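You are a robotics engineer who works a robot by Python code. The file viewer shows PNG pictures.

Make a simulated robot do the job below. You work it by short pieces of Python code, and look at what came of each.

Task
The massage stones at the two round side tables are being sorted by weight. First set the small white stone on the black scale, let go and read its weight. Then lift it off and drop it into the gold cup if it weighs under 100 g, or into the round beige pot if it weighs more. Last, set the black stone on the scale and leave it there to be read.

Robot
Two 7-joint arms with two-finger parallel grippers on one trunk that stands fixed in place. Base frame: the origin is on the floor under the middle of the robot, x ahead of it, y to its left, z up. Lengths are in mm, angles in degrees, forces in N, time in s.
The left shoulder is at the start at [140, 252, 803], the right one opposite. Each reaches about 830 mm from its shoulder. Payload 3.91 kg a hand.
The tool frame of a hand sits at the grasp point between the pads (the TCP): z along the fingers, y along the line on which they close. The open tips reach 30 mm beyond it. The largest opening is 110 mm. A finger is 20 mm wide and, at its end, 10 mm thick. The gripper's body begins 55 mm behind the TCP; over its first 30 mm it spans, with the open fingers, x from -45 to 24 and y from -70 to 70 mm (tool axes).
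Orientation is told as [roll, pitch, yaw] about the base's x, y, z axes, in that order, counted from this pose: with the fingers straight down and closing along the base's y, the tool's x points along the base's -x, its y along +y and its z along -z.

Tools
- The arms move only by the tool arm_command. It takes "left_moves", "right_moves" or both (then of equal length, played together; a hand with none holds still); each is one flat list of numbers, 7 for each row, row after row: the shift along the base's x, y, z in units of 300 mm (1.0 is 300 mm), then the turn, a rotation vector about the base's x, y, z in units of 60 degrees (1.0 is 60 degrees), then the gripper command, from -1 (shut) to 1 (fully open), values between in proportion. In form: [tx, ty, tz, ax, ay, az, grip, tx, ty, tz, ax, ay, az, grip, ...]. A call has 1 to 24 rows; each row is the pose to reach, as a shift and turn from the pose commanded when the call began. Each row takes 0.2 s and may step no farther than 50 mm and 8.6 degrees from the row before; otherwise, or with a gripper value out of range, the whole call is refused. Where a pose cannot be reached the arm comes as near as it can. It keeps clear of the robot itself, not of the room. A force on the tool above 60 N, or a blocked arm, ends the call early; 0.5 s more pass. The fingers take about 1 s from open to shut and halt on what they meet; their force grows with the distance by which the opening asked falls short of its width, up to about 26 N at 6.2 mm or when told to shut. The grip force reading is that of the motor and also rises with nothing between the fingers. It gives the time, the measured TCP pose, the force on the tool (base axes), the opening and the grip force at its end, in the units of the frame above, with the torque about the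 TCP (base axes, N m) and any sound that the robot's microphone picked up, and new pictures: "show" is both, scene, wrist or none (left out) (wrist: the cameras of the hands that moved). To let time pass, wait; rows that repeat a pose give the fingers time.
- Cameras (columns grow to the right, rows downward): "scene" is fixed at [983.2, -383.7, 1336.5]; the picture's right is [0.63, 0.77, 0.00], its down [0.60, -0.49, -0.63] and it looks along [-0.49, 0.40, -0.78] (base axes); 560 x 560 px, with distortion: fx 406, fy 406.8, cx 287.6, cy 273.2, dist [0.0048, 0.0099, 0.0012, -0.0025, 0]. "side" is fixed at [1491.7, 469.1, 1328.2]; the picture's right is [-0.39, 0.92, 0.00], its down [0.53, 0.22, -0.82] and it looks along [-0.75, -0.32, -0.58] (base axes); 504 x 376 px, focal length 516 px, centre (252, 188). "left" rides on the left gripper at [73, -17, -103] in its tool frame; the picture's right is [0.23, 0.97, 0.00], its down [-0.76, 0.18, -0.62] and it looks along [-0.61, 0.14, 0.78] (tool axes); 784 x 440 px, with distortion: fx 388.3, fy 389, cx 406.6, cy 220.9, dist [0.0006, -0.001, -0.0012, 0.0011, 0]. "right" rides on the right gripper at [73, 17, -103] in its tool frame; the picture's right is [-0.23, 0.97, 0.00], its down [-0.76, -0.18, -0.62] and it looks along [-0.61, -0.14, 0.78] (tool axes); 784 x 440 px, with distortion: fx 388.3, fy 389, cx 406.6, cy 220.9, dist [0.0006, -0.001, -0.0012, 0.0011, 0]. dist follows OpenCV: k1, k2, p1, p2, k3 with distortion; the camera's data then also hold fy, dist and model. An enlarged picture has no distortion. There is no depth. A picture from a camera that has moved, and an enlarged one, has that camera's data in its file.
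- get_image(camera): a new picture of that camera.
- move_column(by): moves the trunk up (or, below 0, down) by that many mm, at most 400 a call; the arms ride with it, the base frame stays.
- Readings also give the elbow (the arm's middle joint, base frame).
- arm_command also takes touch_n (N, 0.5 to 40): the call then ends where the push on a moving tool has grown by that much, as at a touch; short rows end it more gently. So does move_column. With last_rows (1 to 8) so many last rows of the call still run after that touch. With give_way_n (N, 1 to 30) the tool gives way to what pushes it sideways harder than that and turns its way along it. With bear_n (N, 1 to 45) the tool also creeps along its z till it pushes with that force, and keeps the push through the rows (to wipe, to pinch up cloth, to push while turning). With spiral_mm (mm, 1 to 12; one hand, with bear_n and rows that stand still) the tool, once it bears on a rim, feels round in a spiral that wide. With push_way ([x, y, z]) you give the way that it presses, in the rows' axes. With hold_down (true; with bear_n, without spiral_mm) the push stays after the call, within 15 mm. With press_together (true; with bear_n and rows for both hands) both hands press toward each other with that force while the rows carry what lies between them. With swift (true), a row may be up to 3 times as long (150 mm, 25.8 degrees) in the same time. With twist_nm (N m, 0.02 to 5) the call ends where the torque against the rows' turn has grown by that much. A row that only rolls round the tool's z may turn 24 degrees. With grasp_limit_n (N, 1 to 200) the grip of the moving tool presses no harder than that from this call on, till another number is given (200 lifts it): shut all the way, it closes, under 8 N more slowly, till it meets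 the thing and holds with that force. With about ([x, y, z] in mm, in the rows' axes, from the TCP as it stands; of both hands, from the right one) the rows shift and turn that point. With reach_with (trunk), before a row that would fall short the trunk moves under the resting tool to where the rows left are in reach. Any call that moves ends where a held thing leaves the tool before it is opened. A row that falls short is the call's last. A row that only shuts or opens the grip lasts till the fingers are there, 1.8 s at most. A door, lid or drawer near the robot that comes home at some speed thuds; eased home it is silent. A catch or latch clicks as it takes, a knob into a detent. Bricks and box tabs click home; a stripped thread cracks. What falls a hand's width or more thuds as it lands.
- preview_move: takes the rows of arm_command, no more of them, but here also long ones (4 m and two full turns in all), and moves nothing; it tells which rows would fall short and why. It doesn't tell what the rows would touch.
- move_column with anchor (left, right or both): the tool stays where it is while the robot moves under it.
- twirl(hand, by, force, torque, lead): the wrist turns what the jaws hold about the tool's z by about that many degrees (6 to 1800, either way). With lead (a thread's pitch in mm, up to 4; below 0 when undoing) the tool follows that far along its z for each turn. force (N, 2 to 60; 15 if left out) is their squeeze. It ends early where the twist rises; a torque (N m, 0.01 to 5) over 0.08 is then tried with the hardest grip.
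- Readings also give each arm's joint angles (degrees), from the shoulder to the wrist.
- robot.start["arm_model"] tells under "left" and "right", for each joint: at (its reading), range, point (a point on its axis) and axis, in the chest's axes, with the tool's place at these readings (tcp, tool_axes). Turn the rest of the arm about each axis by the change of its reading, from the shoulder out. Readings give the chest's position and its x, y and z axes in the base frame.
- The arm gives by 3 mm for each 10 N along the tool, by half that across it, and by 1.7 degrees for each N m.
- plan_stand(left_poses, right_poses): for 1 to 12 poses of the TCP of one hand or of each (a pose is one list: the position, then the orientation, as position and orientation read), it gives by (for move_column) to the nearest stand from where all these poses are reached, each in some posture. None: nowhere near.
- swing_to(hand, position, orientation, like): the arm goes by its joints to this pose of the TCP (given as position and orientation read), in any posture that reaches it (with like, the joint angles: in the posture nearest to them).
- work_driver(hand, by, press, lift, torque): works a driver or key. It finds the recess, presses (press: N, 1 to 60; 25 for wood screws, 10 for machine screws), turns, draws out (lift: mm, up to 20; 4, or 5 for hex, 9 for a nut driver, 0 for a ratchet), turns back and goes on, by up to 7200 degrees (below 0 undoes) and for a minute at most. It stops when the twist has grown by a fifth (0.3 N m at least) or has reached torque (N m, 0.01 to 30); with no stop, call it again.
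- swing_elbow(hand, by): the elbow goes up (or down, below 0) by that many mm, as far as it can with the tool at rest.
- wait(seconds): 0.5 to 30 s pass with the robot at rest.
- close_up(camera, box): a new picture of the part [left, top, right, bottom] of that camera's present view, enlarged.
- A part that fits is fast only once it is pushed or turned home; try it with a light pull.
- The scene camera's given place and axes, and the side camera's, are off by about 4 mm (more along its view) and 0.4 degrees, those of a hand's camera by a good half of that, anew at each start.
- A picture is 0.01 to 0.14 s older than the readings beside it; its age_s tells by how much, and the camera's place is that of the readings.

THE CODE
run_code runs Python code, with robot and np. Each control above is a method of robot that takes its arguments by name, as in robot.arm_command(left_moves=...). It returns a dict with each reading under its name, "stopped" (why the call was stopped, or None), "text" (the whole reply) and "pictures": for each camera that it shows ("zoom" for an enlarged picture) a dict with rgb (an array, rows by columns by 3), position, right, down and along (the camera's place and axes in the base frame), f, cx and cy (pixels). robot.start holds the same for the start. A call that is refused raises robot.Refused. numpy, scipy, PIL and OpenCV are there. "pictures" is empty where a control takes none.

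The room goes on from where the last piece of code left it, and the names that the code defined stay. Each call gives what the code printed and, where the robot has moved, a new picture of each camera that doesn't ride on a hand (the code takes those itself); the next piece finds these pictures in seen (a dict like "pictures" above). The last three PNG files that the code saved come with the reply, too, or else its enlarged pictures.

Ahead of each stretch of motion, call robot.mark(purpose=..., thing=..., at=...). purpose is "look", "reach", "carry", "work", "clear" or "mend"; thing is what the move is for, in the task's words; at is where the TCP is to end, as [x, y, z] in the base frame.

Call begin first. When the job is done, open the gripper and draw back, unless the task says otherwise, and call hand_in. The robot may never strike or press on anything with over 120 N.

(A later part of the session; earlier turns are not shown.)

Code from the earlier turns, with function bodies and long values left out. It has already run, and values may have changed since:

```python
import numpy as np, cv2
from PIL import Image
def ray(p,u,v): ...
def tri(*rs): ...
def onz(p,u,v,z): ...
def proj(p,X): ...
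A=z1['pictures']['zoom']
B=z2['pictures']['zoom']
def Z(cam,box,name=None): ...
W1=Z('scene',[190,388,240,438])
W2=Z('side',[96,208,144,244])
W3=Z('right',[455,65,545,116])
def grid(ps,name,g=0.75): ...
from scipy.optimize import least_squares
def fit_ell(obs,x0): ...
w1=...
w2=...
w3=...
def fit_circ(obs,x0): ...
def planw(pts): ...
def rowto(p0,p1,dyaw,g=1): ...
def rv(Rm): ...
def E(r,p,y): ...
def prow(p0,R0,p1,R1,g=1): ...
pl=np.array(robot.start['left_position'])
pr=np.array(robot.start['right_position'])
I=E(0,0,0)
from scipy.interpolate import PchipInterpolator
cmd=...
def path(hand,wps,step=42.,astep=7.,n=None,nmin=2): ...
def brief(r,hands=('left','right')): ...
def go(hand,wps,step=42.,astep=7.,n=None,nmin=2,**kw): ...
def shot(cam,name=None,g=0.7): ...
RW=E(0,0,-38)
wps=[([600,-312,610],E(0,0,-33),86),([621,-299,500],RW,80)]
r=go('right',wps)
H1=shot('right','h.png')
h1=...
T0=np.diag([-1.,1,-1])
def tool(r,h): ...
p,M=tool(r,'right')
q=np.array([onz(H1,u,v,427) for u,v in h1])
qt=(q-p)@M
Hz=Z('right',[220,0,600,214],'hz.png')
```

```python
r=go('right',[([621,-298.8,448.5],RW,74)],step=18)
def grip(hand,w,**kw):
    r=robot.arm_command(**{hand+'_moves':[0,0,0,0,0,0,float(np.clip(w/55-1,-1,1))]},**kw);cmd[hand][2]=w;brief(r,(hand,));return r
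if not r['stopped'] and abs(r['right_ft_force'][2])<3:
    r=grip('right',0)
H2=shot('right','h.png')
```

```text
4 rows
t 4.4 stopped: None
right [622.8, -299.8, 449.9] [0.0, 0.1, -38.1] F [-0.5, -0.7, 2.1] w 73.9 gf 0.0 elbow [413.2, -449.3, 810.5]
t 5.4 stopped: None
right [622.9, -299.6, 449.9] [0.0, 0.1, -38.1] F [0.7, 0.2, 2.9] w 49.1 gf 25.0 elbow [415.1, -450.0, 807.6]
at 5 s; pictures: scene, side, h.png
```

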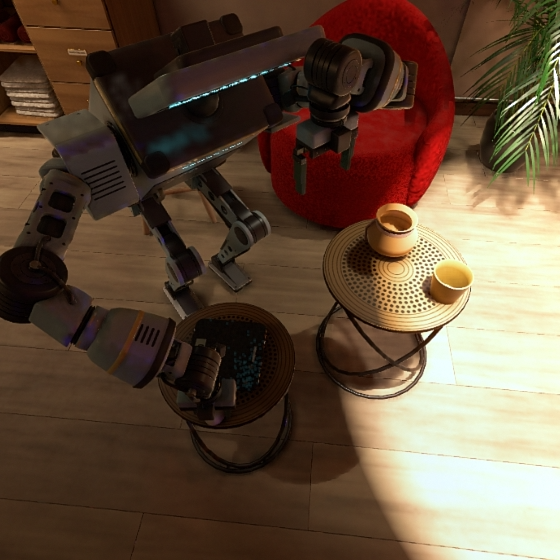

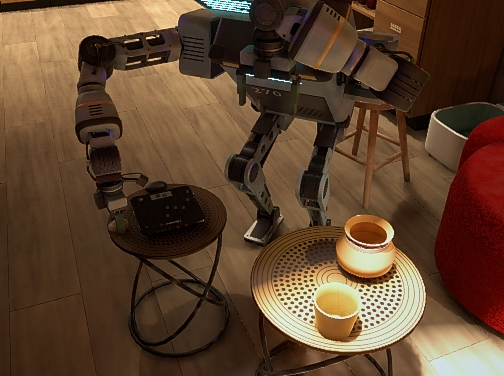

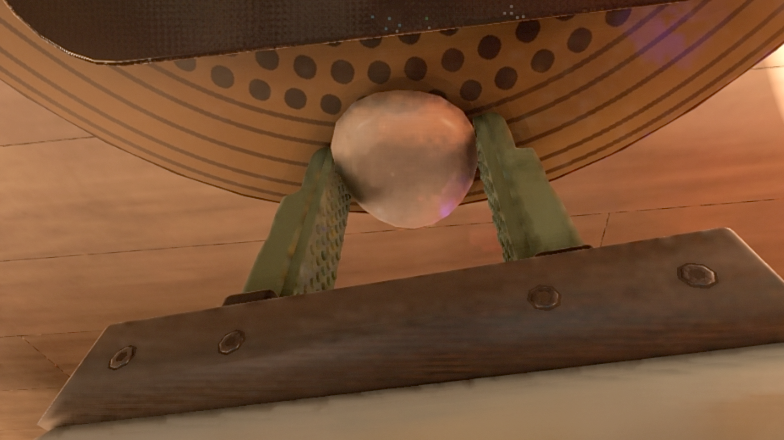

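```python
Hz1=Hz
a=[(492,108),(545,87),(602,59),(402,72),(345,77),(287,76),(228,69),(267,131),(211,122),(154,106),(97,85)]
b=[(471,91),(507,78),(543,61),(414,69),(378,72),(342,72),(305,68),(331,104),(295,99),(259,90),(222,76)]
for u,v in zip(a,b): print(tri(ray(Hz1,*u),ray(H2,*v)))
# holes in the start pictures
for u in [(507,68),(571,101),(639,127),(710,145),(621,202),(692,217),(448,25)]: print('W3',onz(W3,*u,415),onz(W3,*u,420))
for u in [(415,195),(476,188),(540,174),(397,143),(457,135),(517,123),(402,88)]: print('W1',onz(W1,*u,415),onz(W1,*u,420))
for u in [(898,244),(917,267),(943,290),(973,310),(1005,329)]: print('W2',onz(W2,u[0]-560,u[1],415),onz(W2,u[0]-560,u[1],420))
print(r['text'])
```

```text
(array([ 620. , -265.2,  427.9]), [0.2907615217179249, 0.29076152171792513])
(array([ 625.4, -255.1,  429.1]), [0.0014594346055675656, 0.0014594346055274397])
(array([ 631.2, -244.6,  426.8]), [0.14381012593667197, 0.14381012593667522])
(array([ 600.8, -271.4,  429. ]), [0.2766001280506372, 0.27660012805068523])
(array([ 592.4, -279. ,  430.1]), [0.20307306959414076, 0.2030730695944728])
(array([ 583.4, -285.8,  430.9]), [0.003535894414231264, 0.003535894414137059])
(array([ 573.7, -292.4,  429.7]), [0.13348356080642063, 0.13348356080656687])
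(array([ 586.5, -298.4,  427.2]), [0.047131514530296, 0.04713151453036083])
(array([ 576.2, -303.7,  428.6]), [0.0038484867272454526, 0.0038484867275318537])
(array([ 565.5, -308.3,  428.8]), [0.10586005515995056, 0.10586005515994228])
(array([ 554.1, -312.9,  426.5]), [0.042250909636690356, 0.042250909636482994])
W3 [ 604.6 -273.   415. ] [ 602.7 -274.   420. ]
W3 [ 612.2 -263.4  415. ] [ 610.3 -264.4  420. ]
W3 [ 618.9 -252.9  415. ] [ 616.9 -254.   420. ]
W3 [ 624.4 -241.9  415. ] [ 622.4 -243.1  420. ]
W3 [ 630.6 -256.2  415. ] [ 628.5 -257.3  420. ]
W3 [ 635.7 -245.   415. ] [ 633.6 -246.2  420. ]
W3 [ 595.7 -281.7  415. ] [ 594.  -282.6  420. ]
W1 [ 622.2 -267.8  415. ] [ 624.2 -268.5  420. ]
W1 [ 628.9 -257.3  415. ] [ 630.9 -258.   420. ]
W1 [ 634.9 -245.4  415. ] [ 636.8 -246.1  420. ]
W1 [ 610.7 -264.6  415. ] [ 612.7 -265.2  420. ]
W1 [ 617.2 -254.   415. ] [ 619.1 -254.7  420. ]
W1 [ 622.9 -242.8  415. ] [ 624.9 -243.6  420. ]
W1 [ 601.5 -257.1  415. ] [ 603.6 -257.8  420. ]
W2 [ 619.  -270.1  415. ] [ 623.8 -266.1  420. ]
W2 [ 625.  -260.2  415. ] [ 629.7 -256.2  420. ]
W2 [ 630.1 -248.8  415. ] [ 634.9 -244.8  420. ]
W2 [ 633.9 -237.1  415. ] [ 638.6 -233.2  420. ]
W2 [ 637.  -225.3  415. ] [ 641.7 -221.5  420. ]
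time_s: 5.4
left_position: [514.9, 91.1, 839.2]
left_orientation: [-0.1, -0.1, 0.1]
left_ft_force: [-0.2, 0.6, -0.3]
left_mean force: [-0.07, -0.3, 0.05]
left_torque: [0.01, 0.0, -0.01]
left_grip_width: 110.1
left_gripper_force: 0.0
left_joint angles: [151.7, 23.3, -67.7, 97.3, -70.8, 115.3, -98.7]
left_elbow: [446.0, 359.7, 889.6]
right_position: [622.9, -299.6, 449.9]
right_orientation: [0.0, 0.1, -38.1]
right_ft_force: [0.7, 0.2, 2.9]
right_mean force: [0.09, 0.21, 2.76]
right_torque: [0.02, 0.06, 0.01]
right_grip_width: 49.1
right_gripper_force: 25.0
right_joint angles: [-36.6, 139.8, 50.8, 86.7, 98.7, -55.9, 80.0]
right_elbow: [415.1, -450.0, 807.6]
right joints allow a turn about the tool's z of: [90.0, -250.0]
trunk travel left (down, up): [-68.0, 446.0]
chest position: [127.4, 1.0, 810.5]
chest axes: [[0.6886, -0.0001, -0.7251], [0.0, 1.0, -0.0001], [0.7251, 0.0001, 0.6886]]
at 5 s; pictures: none, as the robot has not moved
```

```python
robot.mark(purpose='carry',thing='small white stone onto the black scale',at=[531,-194,479])
r=go('right',[([620,-297.5,490],RW,0),([585,-256,512],RW,0),([535,-199,503],RW,0),([531,-194,486],RW,0)],step=28)
H3=shot('right','h.png')
print(r['right_ft_force'])
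```

```text
9 rows
t 7.6 stopped: None
right [531.7, -193.7, 486.7] [0.1, -0.1, -38.1] F [0.0, -0.4, 0.7] w 49.1 gf 25.5 elbow [414.8, -441.9, 821.2]
[0.0, -0.4, 0.7]
at 8 s; pictures: scene, side, h.png
```

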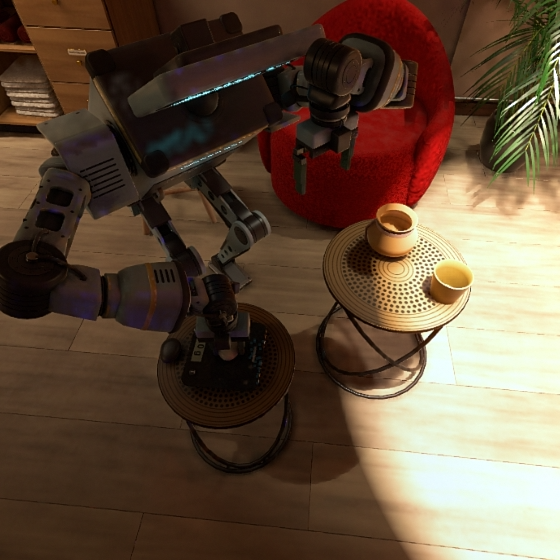

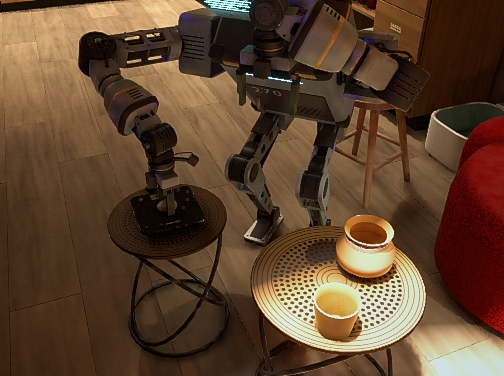

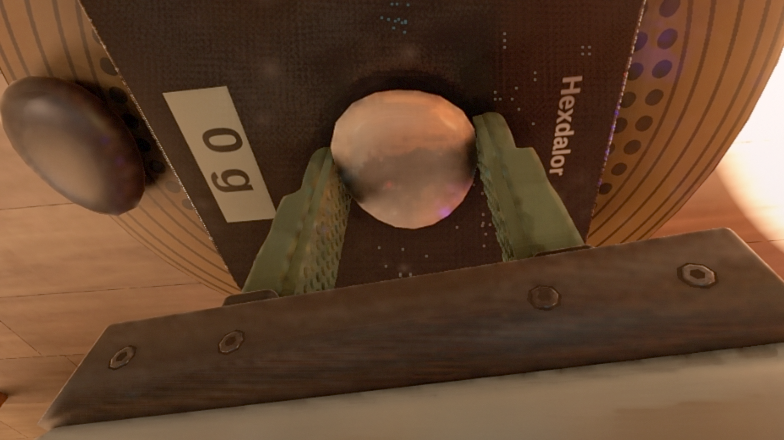

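```python
print('disp',tri(ray(H3,163,93),ray(A,174,163),ray(B,261,106)),tri(ray(H3,227,86),ray(A,209,165),ray(B,268,121)),tri(ray(H3,226,222),ray(A,153,246),ray(B,192,121)))
r=go('right',[([531,-194,474],RW,0)],n=6,touch_n=1.5)
H4=shot('right','h.png')
```

```text
disp (array([ 446.2, -235.6,  446.8]), [0.5575399347323792, 0.16978349713825108, 0.47833625864174956]) (array([ 463.4, -218.3,  447.4]), [1.1719252284456367, 0.7802621075459414, 0.5487843243501113]) (array([ 489.6, -278. ,  447.9]), [0.36661595703410355, 0.8203712255638224, 0.5173191399109813])
6 rows
t 9.1 stopped: stopped in row 5 (right hand): the force on the tool changed by as much as was asked; the commanded pose now lies on the row's line, as far along as the tool got
right [531.4, -194.7, 481.3] [0.1, 0.0, -38.1] F [-1.0, -0.1, 0.9] w 49.1 gf 26.2 elbow [418.7, -440.2, 815.9]
at 9 s; pictures: scene, side, h.png
```

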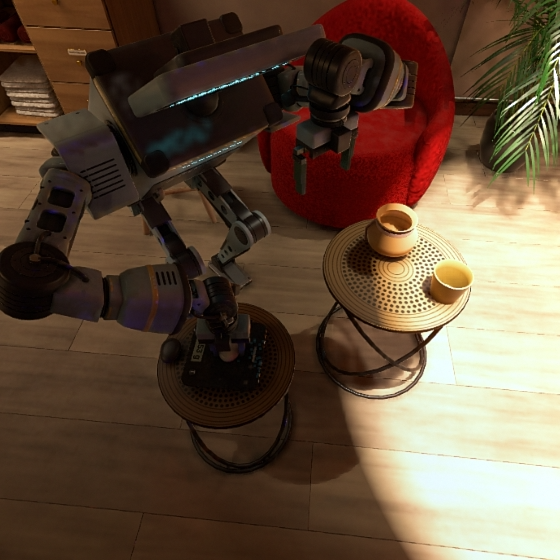

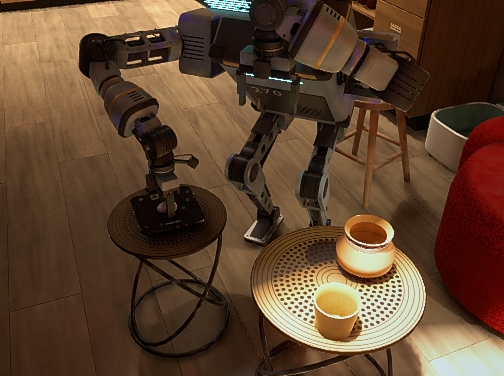

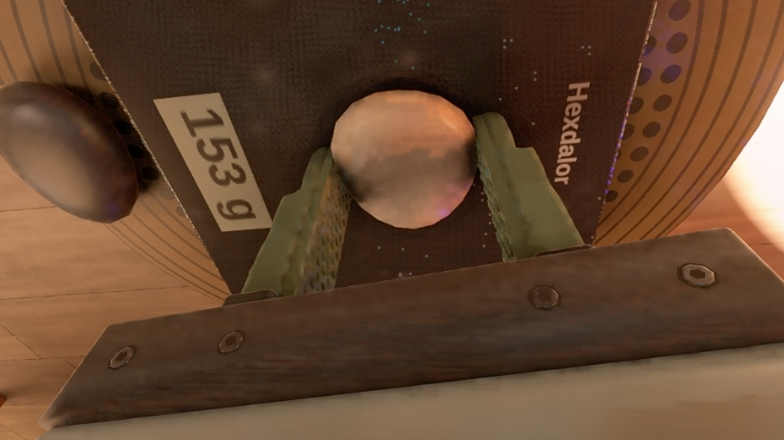

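```python
RK=E(0,0,-42)
robot.mark(purpose='clear',thing='small white stone on the scale',at=[385,-360,590])
wps=[([531,-195,520],RW,72),([490,-245,570],E(0,0,-39),72),([385,-360,590],RK,72)]
cmd['right'][2]=72
rows=np.vstack([[0,0,0,0,0,0,72/55-1],path('right',wps,step=36)])
print(robot.preview_move(right_moves=rows.ravel().tolist())['text'])
r=robot.arm_command(right_moves=rows.ravel().tolist());brief(r)
cmd['right']=[np.array(wps[-1][0],float),RK,72]
S1=Z('scene',[150,295,300,445],'s1.png');S2=Z('side',[100,160,235,270],'s2.png');H5=shot('right','h.png')
```

```text
every row is in reach
t 12.0 stopped: None
left [515.0, 91.0, 839.1] [-0.1, 0.0, 0.1] F [0.0, 0.1, 0.3] w 110.1 gf 0.0 elbow [446.3, 355.4, 889.3]
right [384.7, -360.2, 588.9] [0.1, -0.3, -41.7] F [-0.6, 0.7, -0.5] w 72.3 gf 0.0 elbow [175.0, -581.0, 796.3]
at 12 s; pictures: scene, side, s1.png, s2.png, h.png
```

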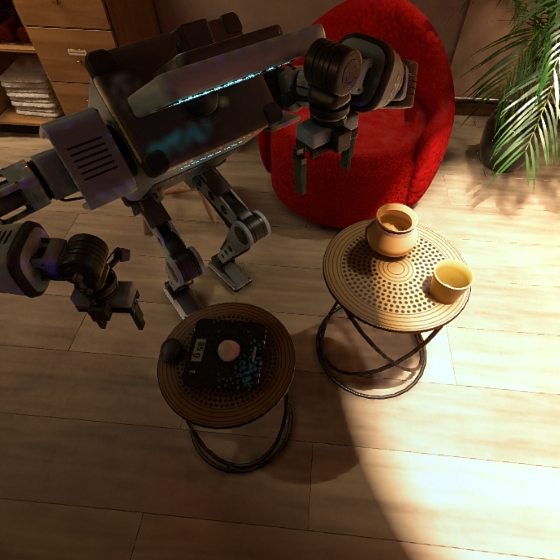

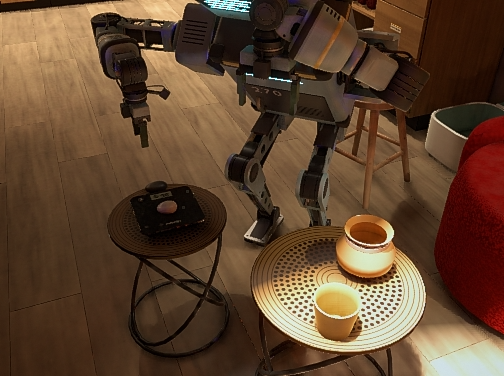

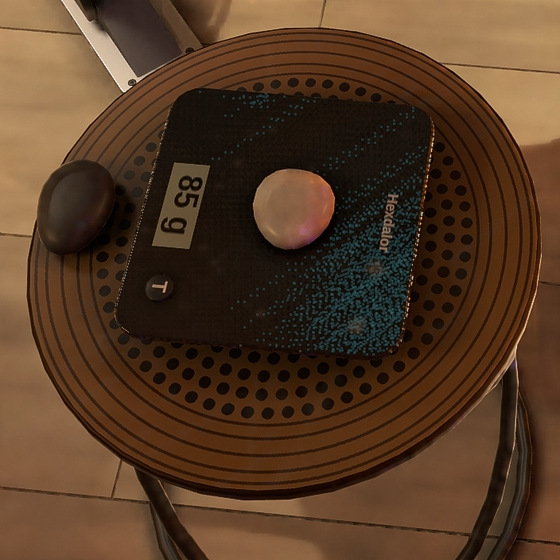

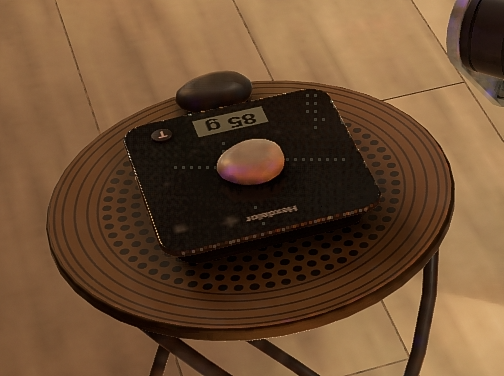

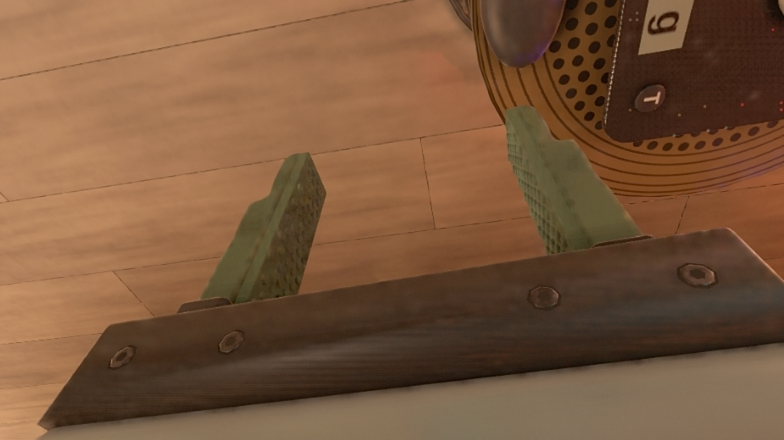

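```python
c0=tri(ray(S1,293.5,209),ray(S2,251,161.5));print(c0)
RL=E(0,-16,-43);zt=RL.apply([0,0,-1])
cW=c0[0].copy();cW[2]=459.3
gL=cW-23.8*zt;print(gL)
wps=[([522,-80,680],E(0,-11,-28),88),(gL-50*zt,RL,78)]
rows=path('left',wps+[(gL,RL,74)])
print(robot.preview_move(left_moves=rows.ravel().tolist())['text'])
t=robot.preview_move(left_moves=path('left',wps).ravel().tolist())['text'];print(t)
if 'every row' in t:
    robot.mark(purpose='reach',thing='small white stone on the scale',at=gL.round(0).tolist())
    r=go('left',wps)
    L1=shot('left','h.png');S3=Z('scene',[150,295,300,445],'s1.png')
```

```text
(array([ 530.1, -195.3,  457.6]), [0.5609932358359916, 0.5609932358359923])
[ 525.3 -190.9  482.2]
every row is in reach
every row is in reach
11 rows
t 14.6 stopped: None
left [515.1, -181.0, 530.1] [0.3, -15.8, -43.2] F [-1.1, 0.1, -0.4] w 82.5 gf 0.0 elbow [460.8, 161.3, 746.7]
at 15 s; pictures: scene, side, h.png, s1.png
```

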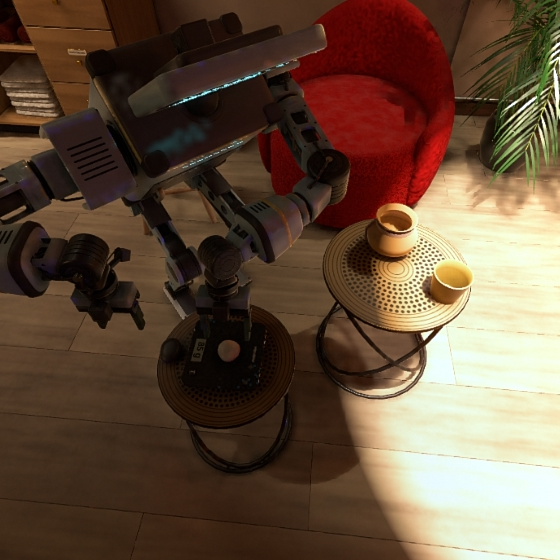

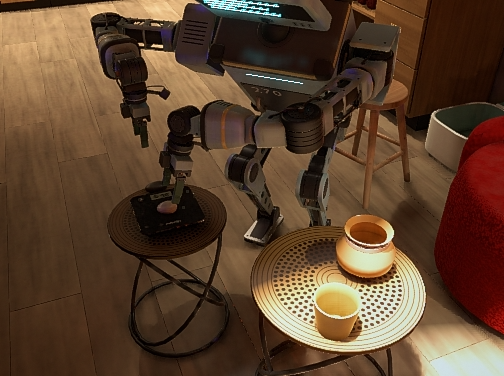

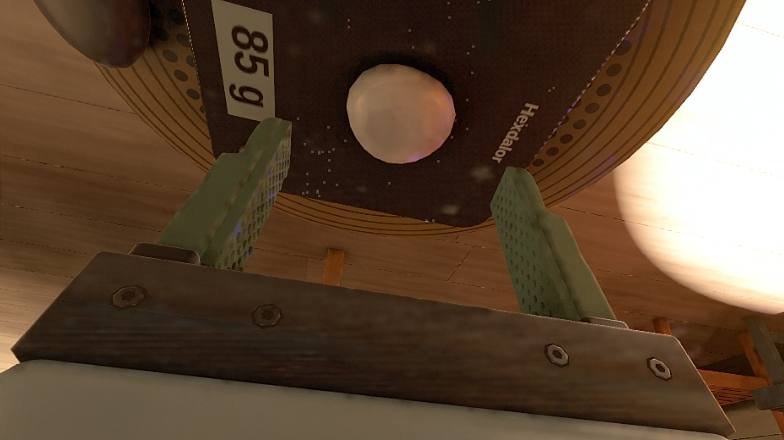

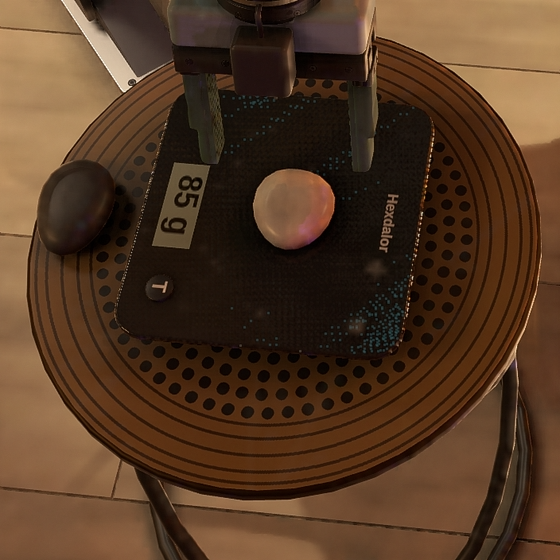

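```python
l1=[(347,107),(350,88),(361,73),(378,65),(398,64),(420,70),(440,81),(452,96),(455,115),(451,133),(440,147),(424,158),(404,164),(384,161),(366,149),(353,129)]
s1=[(253,205),(258,185),(272,173),(290,168),(310,171),(326,183),(335,202),(331,224),(317,241),(296,250),(275,246),(260,230)]
s2=[(217,165),(222,152),(238,142),(258,138),(275,141),(284,153),(285,167),(276,179),(255,185),(235,184),(222,177)]
print(fit_ell([(L1,l1),(S1,s1),(S2,s2)],[530,-195,458,28,26,11,-25]))
print(tri(ray(L1,401,113),ray(S1,293.5,209),ray(S2,251,161.5)))
print('disp',tri(ray(L1,272,12),ray(A,209,165),ray(B,268,121)),tri(ray(L1,227,113),ray(A,153,246),ray(B,192,121)))
p,M=tool(r,'left')
for y in (-41.2,41.2):
    for x in (-10,10): print(x,y,proj(L1,p+M@[x,y,30]),proj(S3,p+M@[x,y,30]))
q=np.array([onz(L1,u,v,458) for u,v in l1]);qt=(q-p)@M
print(qt.min(0),qt.max(0),qt[qt[:,1].argmin()],qt[qt[:,1].argmax()])
print(r['text'])
```

```text
(array([ 530.9, -196.4,  459.4,   27.9,   26.3,   15.3,  -27.3]), np.float64(1.9374104456733439))
(array([ 530.1, -196.3,  458.3]), [1.9989174494026773, 0.9813142372193501, 1.4185315657258486])
disp (array([ 465.6, -219.5,  451.3]), [2.697199108215308, 0.5767786163234458, 2.774893477213396]) (array([ 491.6, -278.5,  451.6]), [2.9896713317342565, 0.8474420386855417, 2.739975472234012])
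-10 -41.2 [[299.7 156.1]] [[220.9 164.5]]
10 -41.2 [[303.  108.1]] [[227.9 142.2]]
-10 41.2 [[497.7 195.6]] [[352.1 171.9]]
10 41.2 [[516.7 154.4]] [[356.9 149.3]]
[-36.1 -28.8  68.9] [21.3 24.4 85.1] [ -6.1 -28.8  76.5] [-8.1 24.4 77.3]
time_s: 14.6
left_position: [515.1, -181.0, 530.1]
left_orientation: [0.3, -15.8, -43.2]
left_ft_force: [-1.1, 0.1, -0.4]
left_torque: [0.03, 0.0, -0.02]
left_grip_width: 82.5
left_gripper_force: 0.0
left_joint angles: [128.3, -10.8, -96.1, 80.6, -109.6, 74.2, -128.5]
left_elbow: [460.8, 161.3, 746.7]
right_position: [385.0, -359.8, 589.0]
right_orientation: [0.0, -0.3, -41.7]
right_ft_force: [-0.3, 0.2, -0.7]
right_torque: [-0.03, 0.0, -0.04]
right_grip_width: 72.3
right_gripper_force: 0.0
right_joint angles: [-9.8, 90.6, 51.7, 142.2, 86.4, -87.1, 94.5]
right_elbow: [173.4, -585.2, 794.4]
left joints allow a turn about the tool's z of: [40.0, -260.0]
trunk travel left (down, up): [-69.0, 445.0]
chest position: [128.8, 0.5, 812.0]
chest axes: [[0.6894, 0.0, -0.7243], [0.0, 1.0, 0.0], [0.7243, 0.0, 0.6894]]
at 15 s; pictures: none, as the robot has not moved
```

```python
X=np.array([[463.4,-218.3,447.6],[489.6,-278,447.9],[530.1,-195.3,457.6],[572.7,-151.8,448.4],p+M@[10,-41.2,30],p+M@[10,41.2,30],p+M@[-10,41.2,30]])
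U=np.array([[272,12],[227,113],[401,113],[515,133],[292,121],[507,167],[491,205]])
def shifted(P,M,dt):
    Q=dict(P);Q['position']=np.array(P['position'])+M@dt;return Q
s=least_squares(lambda dt:(proj(shifted(L1,M,dt),X)-U).ravel(),[0,0,0]);dL=s.x;print(dL,s.fun)
q=np.array([onz(shifted(L1,M,dL),u,v,458) for u,v in l1]);qt=(q-p)@M
print(qt.min(0),qt.max(0),qt[qt[:,1].argmin()],qt[qt[:,1].argmax()])
cW=np.array([530.1,-195.0,458.3]);gL=cW-24*zt;print(gL, 'lowest tip edge',(gL+30*zt)[2]-2.8)
r=go('left',[(gL+[0,0,8]-2*zt,RL,72)],step=18)
r=go('left',[(gL,RL,72)],n=3,touch_n=2)
L2=shot('left','h.png');S4=Z('side',[130,170,210,230],'s2.png')
```

```text
[5.  2.1 1.2] [-1.7 -3.5  0.1 -2.1 -0.8  5.8 -1.1  0.9  3.8 -0.   0.5 -1.2 -1.6  0.8]
[-29.3 -26.5  67.2] [27.1 25.8 83.2] [  0.1 -26.5  74.8] [-1.8 25.8 75.6]
[ 525.3 -190.5  481.4] lowest tip edge 449.73242982437006
3 rows
t 15.6 stopped: None
left [525.9, -189.4, 491.8] [0.2, -15.9, -43.2] F [0.3, 0.0, -0.1] w 72.3 gf 0.1 elbow [450.2, 146.2, 725.1]
3 rows
t 17.1 stopped: stopped in row 3 (left hand): the force on the tool changed by as much as was asked; the commanded pose now lies on the row's line, as far along as the tool got
left [525.6, -189.1, 482.0] [0.1, -16.1, -43.2] F [-0.3, -0.3, 0.3] w 72.3 gf 0.1 elbow [449.4, 145.9, 722.6]
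at 17 s; pictures: scene, side, h.png, s2.png
```

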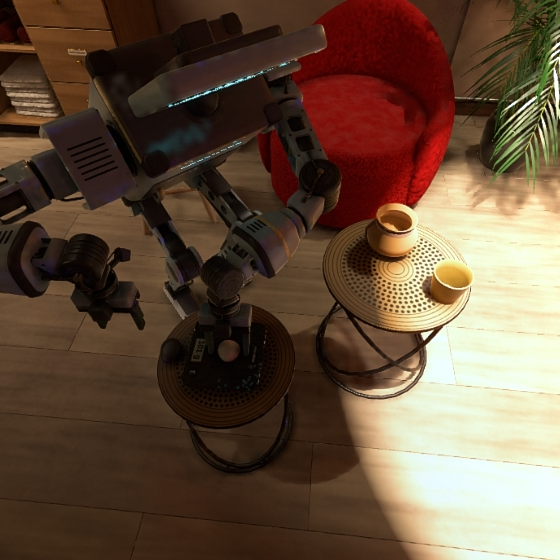

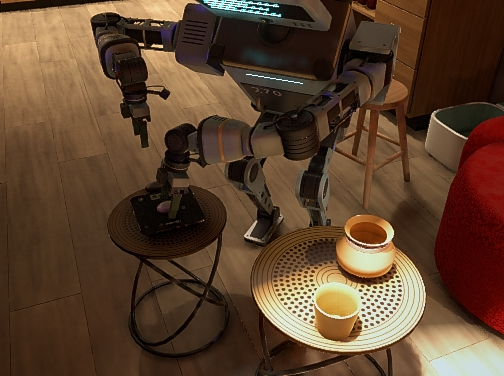

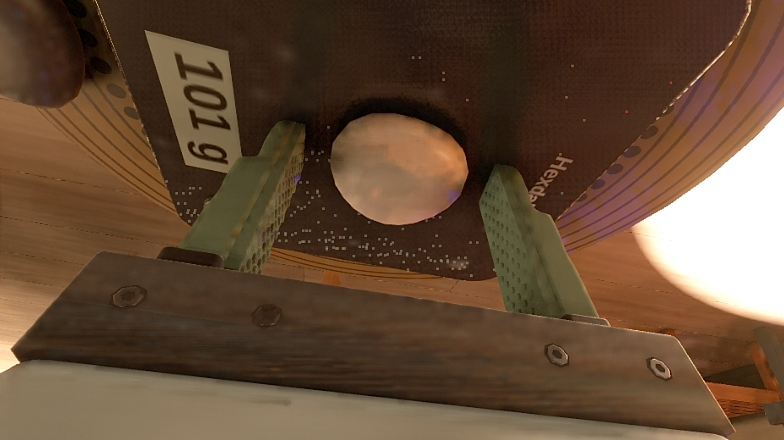

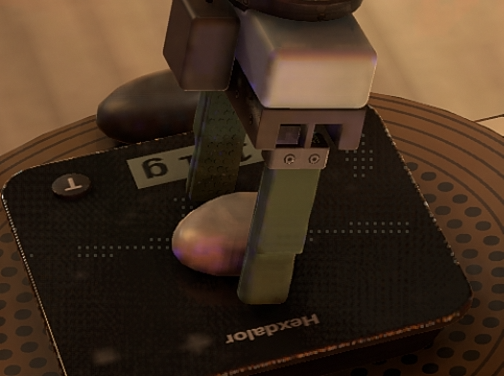

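```python
r=grip('left',0)
L3=shot('left','h.png')
C1=Z('scene',[422,250,482,310]);C2=Z('side',[292,275,384,344]);grid([C1,C2],'c.png',1.3)
```

```text
t 18.2 stopped: None
left [525.5, -189.2, 481.9] [0.1, -16.0, -43.2] F [-0.2, -0.3, 0.3] w 49.4 gf 25.5 elbow [449.4, 145.9, 722.6]
[(560, 560, 3), (376, 504, 3)]
at 18 s; pictures: scene, side, h.png, c.png
```

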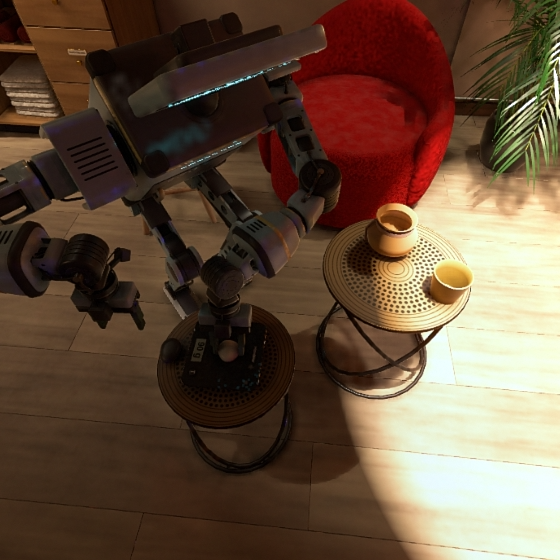

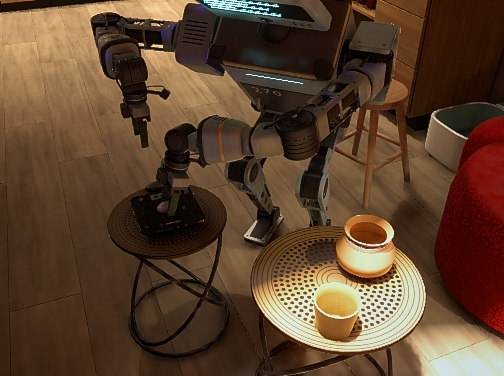

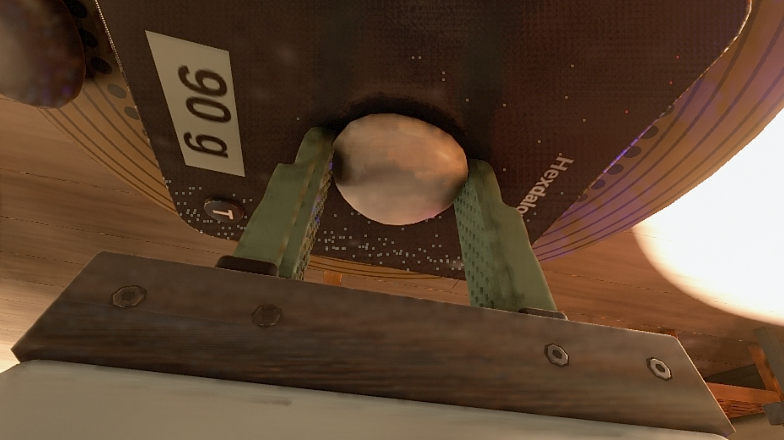

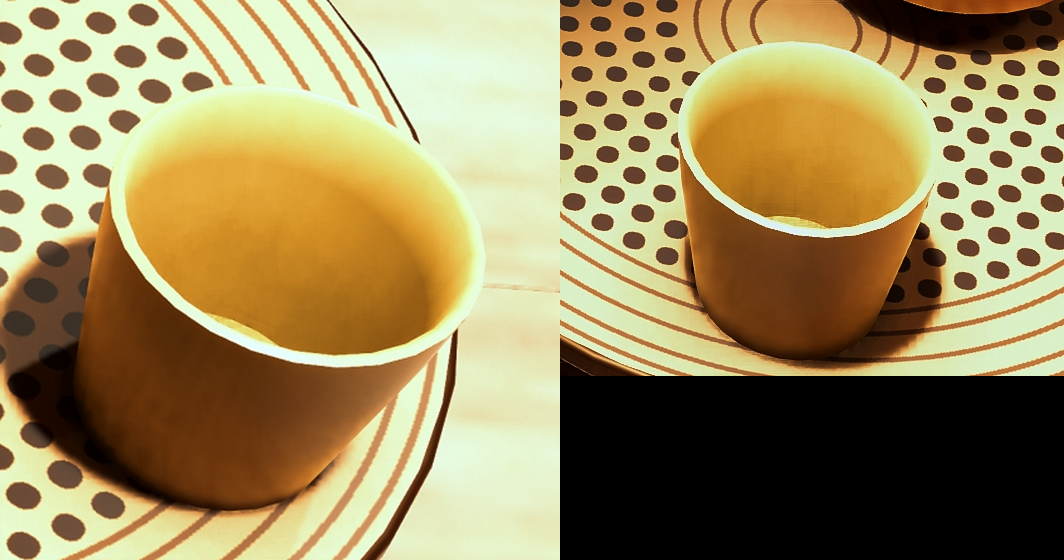

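```python
co1=[(110,190),(118,150),(150,113),(200,90),(250,85),(310,94),(370,116),(420,150),(460,195),(483,245),(482,285),(460,322),(420,351),(370,364),(330,366),(270,356),(210,330),(160,292),(125,245)]
co2=[(u-560,v) for u,v in [(679,125),(686,92),(712,63),(750,46),(790,41),(840,49),(885,68),(920,100),(937,140),(934,180),(910,210),(870,231),(825,237),(775,230),(730,210),(695,175)]]
ci1=[(124,195),(135,235),(165,278),(212,317),(272,345),(330,355),(370,352),(415,339),(450,312),(469,275)]
ci2=[(u-560,v) for u,v in [(687,130),(700,168),(733,202),(777,222),(825,229),(868,223),(904,203),(926,175)]]
print('outer',fit_circ([(C1,co1),(C2,co2)],[750,340,540,45]))
print('inner',fit_circ([(C1,ci1),(C2,ci2)],[750,340,540,45]))
for P,pts in((C1,co1),(C2,co2),(C1,ci1),(C2,ci2)):
    q=np.array([onz(P,u,v,540)[:2] for u,v in pts])
    s=least_squares(lambda x:np.linalg.norm(q-x[:2],axis=1)-x[2],[750,340,45]);print(s.x,s.fun)
print('foot',fit_circ([(C1,[(76,400),(95,445),(140,485),(200,506),(250,509),(295,495)]),(C2,[(u-560,v) for u,v in [(705,310),(735,342),(780,357),(820,358),(855,343)]])],[750,340,455,35]))
```

```text
outer (array([754.2, 345.4, 540.4,  48.5]), np.float64(1.1199431275807572))
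inner (array([754.5, 345.5, 540.8,  44.8]), np.float64(0.9782579399093907))
[752.9 346.5  48.7] [-0.   0.3  0.3  0.5  0.2 -0.4 -0.3 -0.6 -0.4  0.6  0.7  0.1  0.  -0.2
 -0.   0.1 -0.1 -0.3 -0.3]
[755.2 344.4  48.3] [-0.7  0.   0.3  0.3  0.2 -0.3  0.2 -0.  -0.4  0.2 -0.1  0.1  0.1  0.2
  0.4 -0.4]
[753.  347.3  45.3] [ 0.3 -0.1 -0.4 -0.1  0.3  0.3 -0.1 -0.  -0.1  0. ]
[755.  344.5  44.9] [-0.1 -0.1  0.2 -0.1 -0.1  0.1 -0.2  0.2]
foot (array([754.2, 345.3, 456. ,  35.7]), np.float64(0.6990433473809066))
at 18 s; pictures: none, as the robot has not moved
```

```python
RC=E(0,-12,-10);zc=RC.apply([0,0,-1])
cup=np.array([754.2,345.4,540.5])
tipgoal=np.array([754.2,345.4,523.]);gC=tipgoal-30*zc;print(gC)
hov=gC+[0,0,42]
wps=[([524,-182,530],RL,0),([560,-80,605],E(0,-16,-37),0),([665,170,640],E(0,-14,-20),0),([738,325,625],RC,0),(hov,RC,0)]
rows=path('left',wps,step=38)
t=robot.preview_move(left_moves=rows.ravel().tolist())['text'];print(len(rows),t)
print(robot.preview_move(left_moves=path('left',wps+[(gC,RC,0)]).ravel().tolist())['text'])
if 'every row' in t:
    robot.mark(purpose='carry',thing='small white stone into the gold cup',at=gC.round(0).tolist())
    r=go('left',wps,step=38)
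    L4=shot('left','h.png',1.0)
    C3=Z('scene',[410,220,500,310]);C4=Z('side',[272,240,404,344]);grid([C3,C4],'c.png',1.0)
```

```text
[748.1 346.5 552.3]
20 every row is in reach
every row is in reach
20 rows
t 22.7 stopped: None
left [747.1, 346.1, 592.8] [0.0, -11.8, -9.8] F [0.0, 0.8, -0.7] w 49.4 gf 26.0 elbow [412.6, 445.9, 779.6]
[(560, 560, 3), (376, 504, 3)]
at 23 s; pictures: scene, side, h.png, c.png
```

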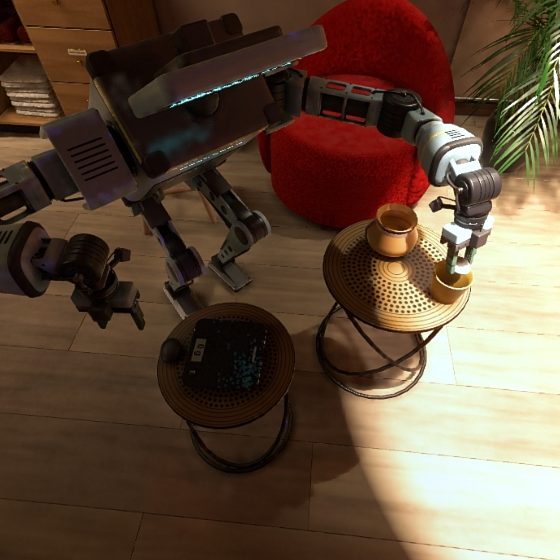

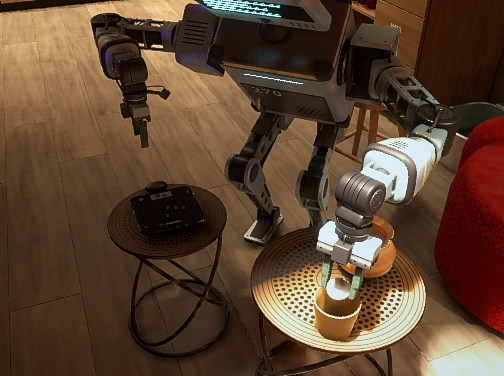

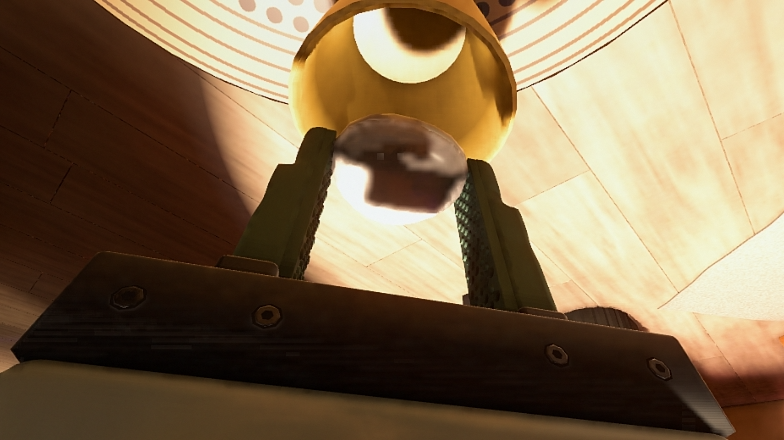

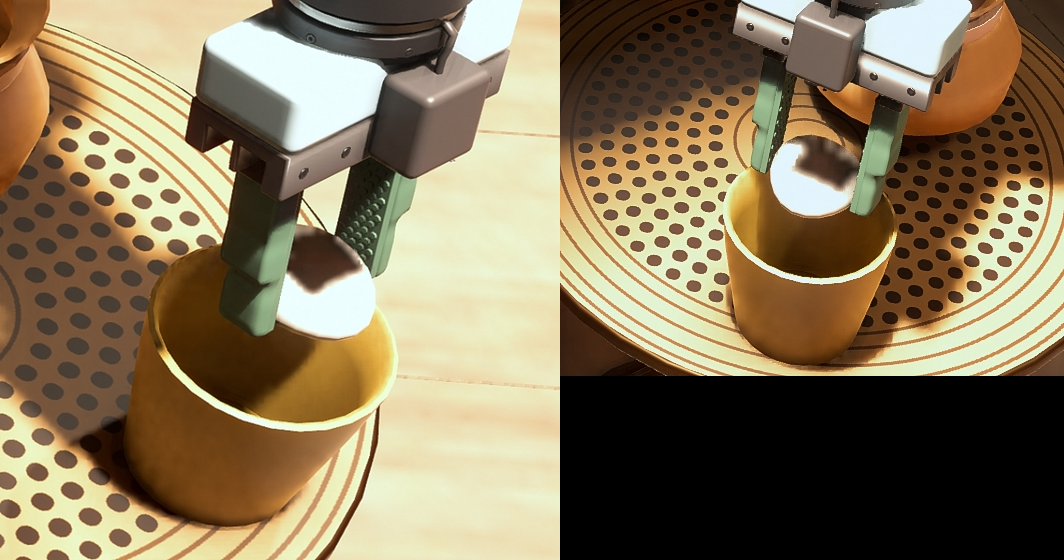

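```python
p,M=tool(r,'left')
L4s=shifted(L4,M,dL)
rim=[(289,100),(291,70),(302,44),(325,18),(350,3),(450,5),(480,26),(505,55),(516,85),(517,110),(510,135),(498,155),(298,128)]
q=np.array([onz(L4s,u,v,540.5)[:2] for u,v in rim])
s=least_squares(lambda x:np.linalg.norm(q-x[:2],axis=1)-x[2],[750,340,45]);print('rim by hand cam',s.x,s.fun)
print('tip mid',p+30*M[:,2],'stone by fixed cams',tri(ray(C3,322,282),ray(C4,816-560,176)))
ims=[]
for P in (C3,C4):
    im=P['rgb'].copy()
    for y in (-34.7,-24.7,24.7,34.7):
        for x in (-10,10):
            u=proj(P,p+M@[x,y,30])[0];cv2.circle(im,(int(round(u[0])),int(round(u[1]))),2,(255,0,0),-1)
    for a in np.linspace(0,6.28,30):
        u=proj(P,cup+48.5*np.array([np.cos(a),np.sin(a),0]))[0];cv2.circle(im,(int(round(u[0])),int(round(u[1]))),2,(0,0,255),-1)
    ims.append({'rgb':im})
grid(ims,'c.png',1.0)
```

```text
rim by hand cam [744.7 344.   46.5] [ 0.   0.1  0.1  0.3  0.4  0.1 -0.6 -0.3 -0.1  0.1  0.2  0.4 -0.6]
tip mid [753.1 345.1 563.4] stone by fixed cams (array([761.6, 346.6, 579.8]), [0.6478485899699439, 0.6478485899698475])
[(560, 560, 3), (376, 504, 3)]
at 23 s; pictures: c.png
```

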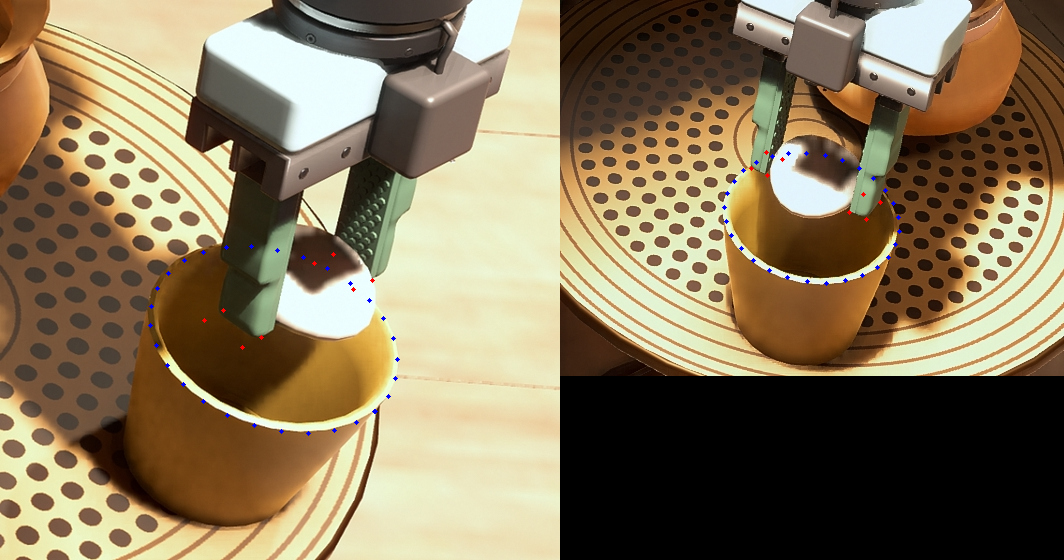

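```python
offs=[]
for tl,a,b in [([-10,-34.7,30],(255,337),(191,170)),([-10,-24.7,30],(274,330),(206,173)),([-10,34.7,30],(386,272),(307,217))]:
    X,e=tri(ray(C3,*a),ray(C4,*b));o=X-(p+M@tl);offs.append(o);print(o,e)
print('cup corrected',cup-np.mean(offs,0))
def res(x): return np.linalg.norm(np.array([onz(L4s,u,v,x[2])[:2] for u,v in rim])-x[:2],axis=1)-48.5
s=least_squares(res,[750,345,540]);print('hand cam, r=48.5',s.x)
def res(x): return np.linalg.norm(np.array([onz(L4,u,v,x[2])[:2] for u,v in rim])-x[:2],axis=1)-48.5
s=least_squares(res,[750,345,540]);print('hand cam uncorrected',s.x)
print('stone by fixed cams, tool frame',(np.array([761.6,346.6,579.8])-np.mean(offs,0)-p)@M)
```

```text
[3.3 1.8 4.6] [1.937545011390613, 1.9375450113906265]
[3.6 0.3 6.2] [0.7527822625285336, 0.7527822625284658]
[3.5 0.9 6.2] [0.6668324114388733, 0.6668324114389408]
cup corrected [750.8 344.4 534.8]
hand cam, r=48.5 [748.9 343.8 534.6]
hand cam uncorrected [753.1 341.  536.8]
stone by fixed cams, tool frame [-6.9  1.4 20.5]
at 23 s; pictures: none, as the robot has not moved
```

```python
gC=cmd['left'][0]+[-4,-1,-46]
robot.mark(purpose='carry',thing='small white stone into the gold cup',at=gC.round(0).tolist())
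r=go('left',[(cmd['left'][0]+[-3.5,-1,-20],RC,0),(gC,RC,0)],n=6,touch_n=2.5)
L5=shot('left','h.png',1.0)
C5=Z('scene',[410,230,500,320]);C6=Z('side',[272,250,404,354]);grid([C5,C6],'c.png',1.0)
```

```text
6 rows
t 24.9 stopped: None
left [743.1, 344.1, 546.5] [0.0, -11.8, -9.8] F [0.1, 0.5, -0.3] w 49.4 gf 25.9 elbow [410.5, 443.8, 764.3]
[(560, 560, 3), (376, 504, 3)]
at 25 s; pictures: scene, side, h.png, c.png
```

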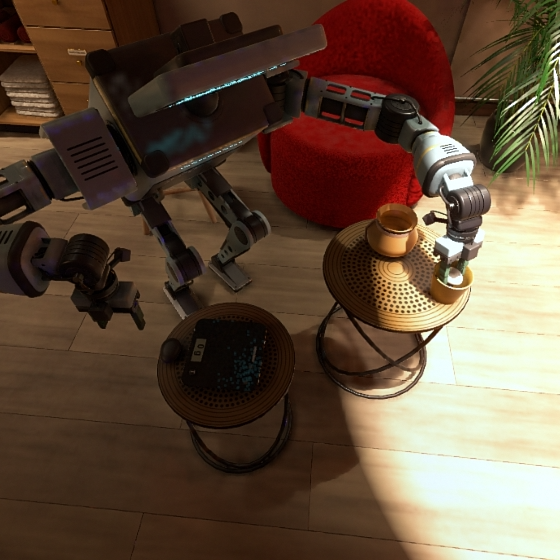

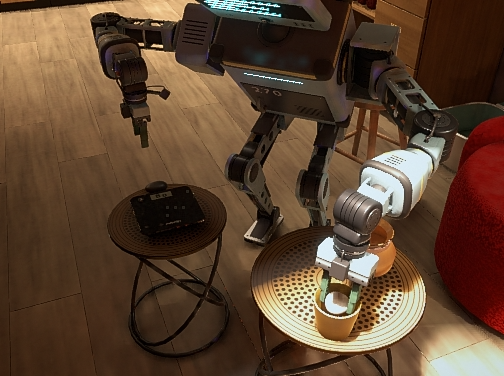

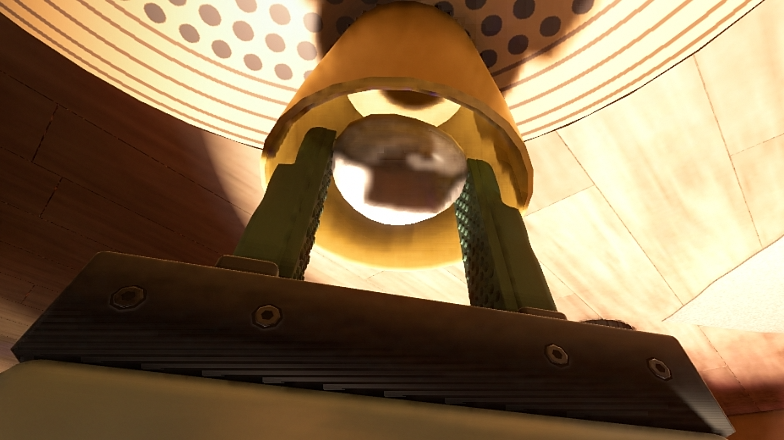

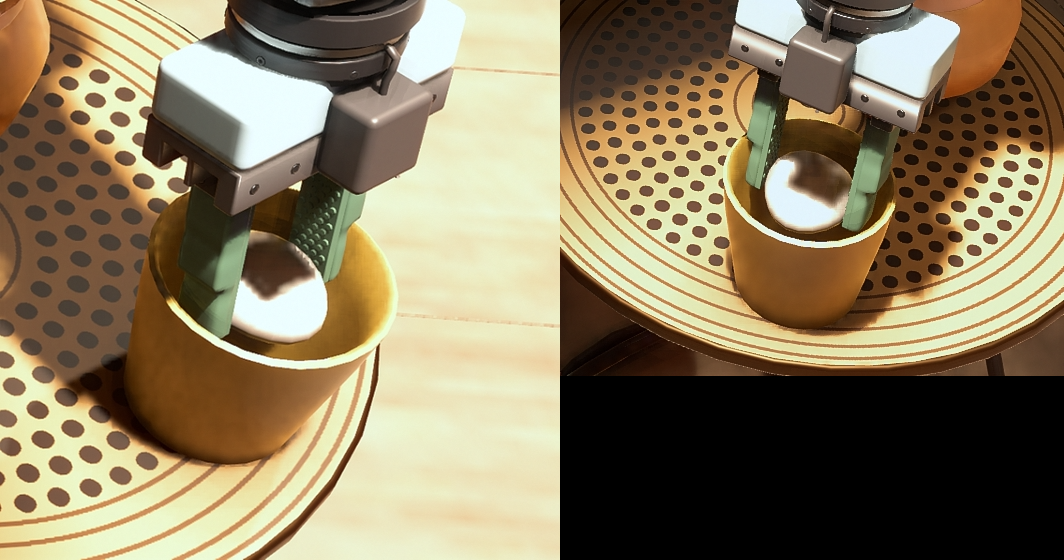

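```python
robot.mark(purpose='clear',thing='small white stone in the gold cup',at=[690,320,680])
r=grip('left',56.5)
L6=shot('left','h.png',1.0)
C5=Z('scene',[410,230,500,320]);C6=Z('side',[272,250,404,354]);grid([C5,C6],'c.png',1.0)
```

```text
t 25.4 stopped: None
left [743.1, 344.2, 546.6] [0.0, -11.8, -9.8] F [-0.5, -0.2, 1.2] w 56.4 gf 0.1 elbow [410.5, 443.8, 764.3]
[(560, 560, 3), (376, 504, 3)]
at 25 s; pictures: scene, side, h.png, c.png
```

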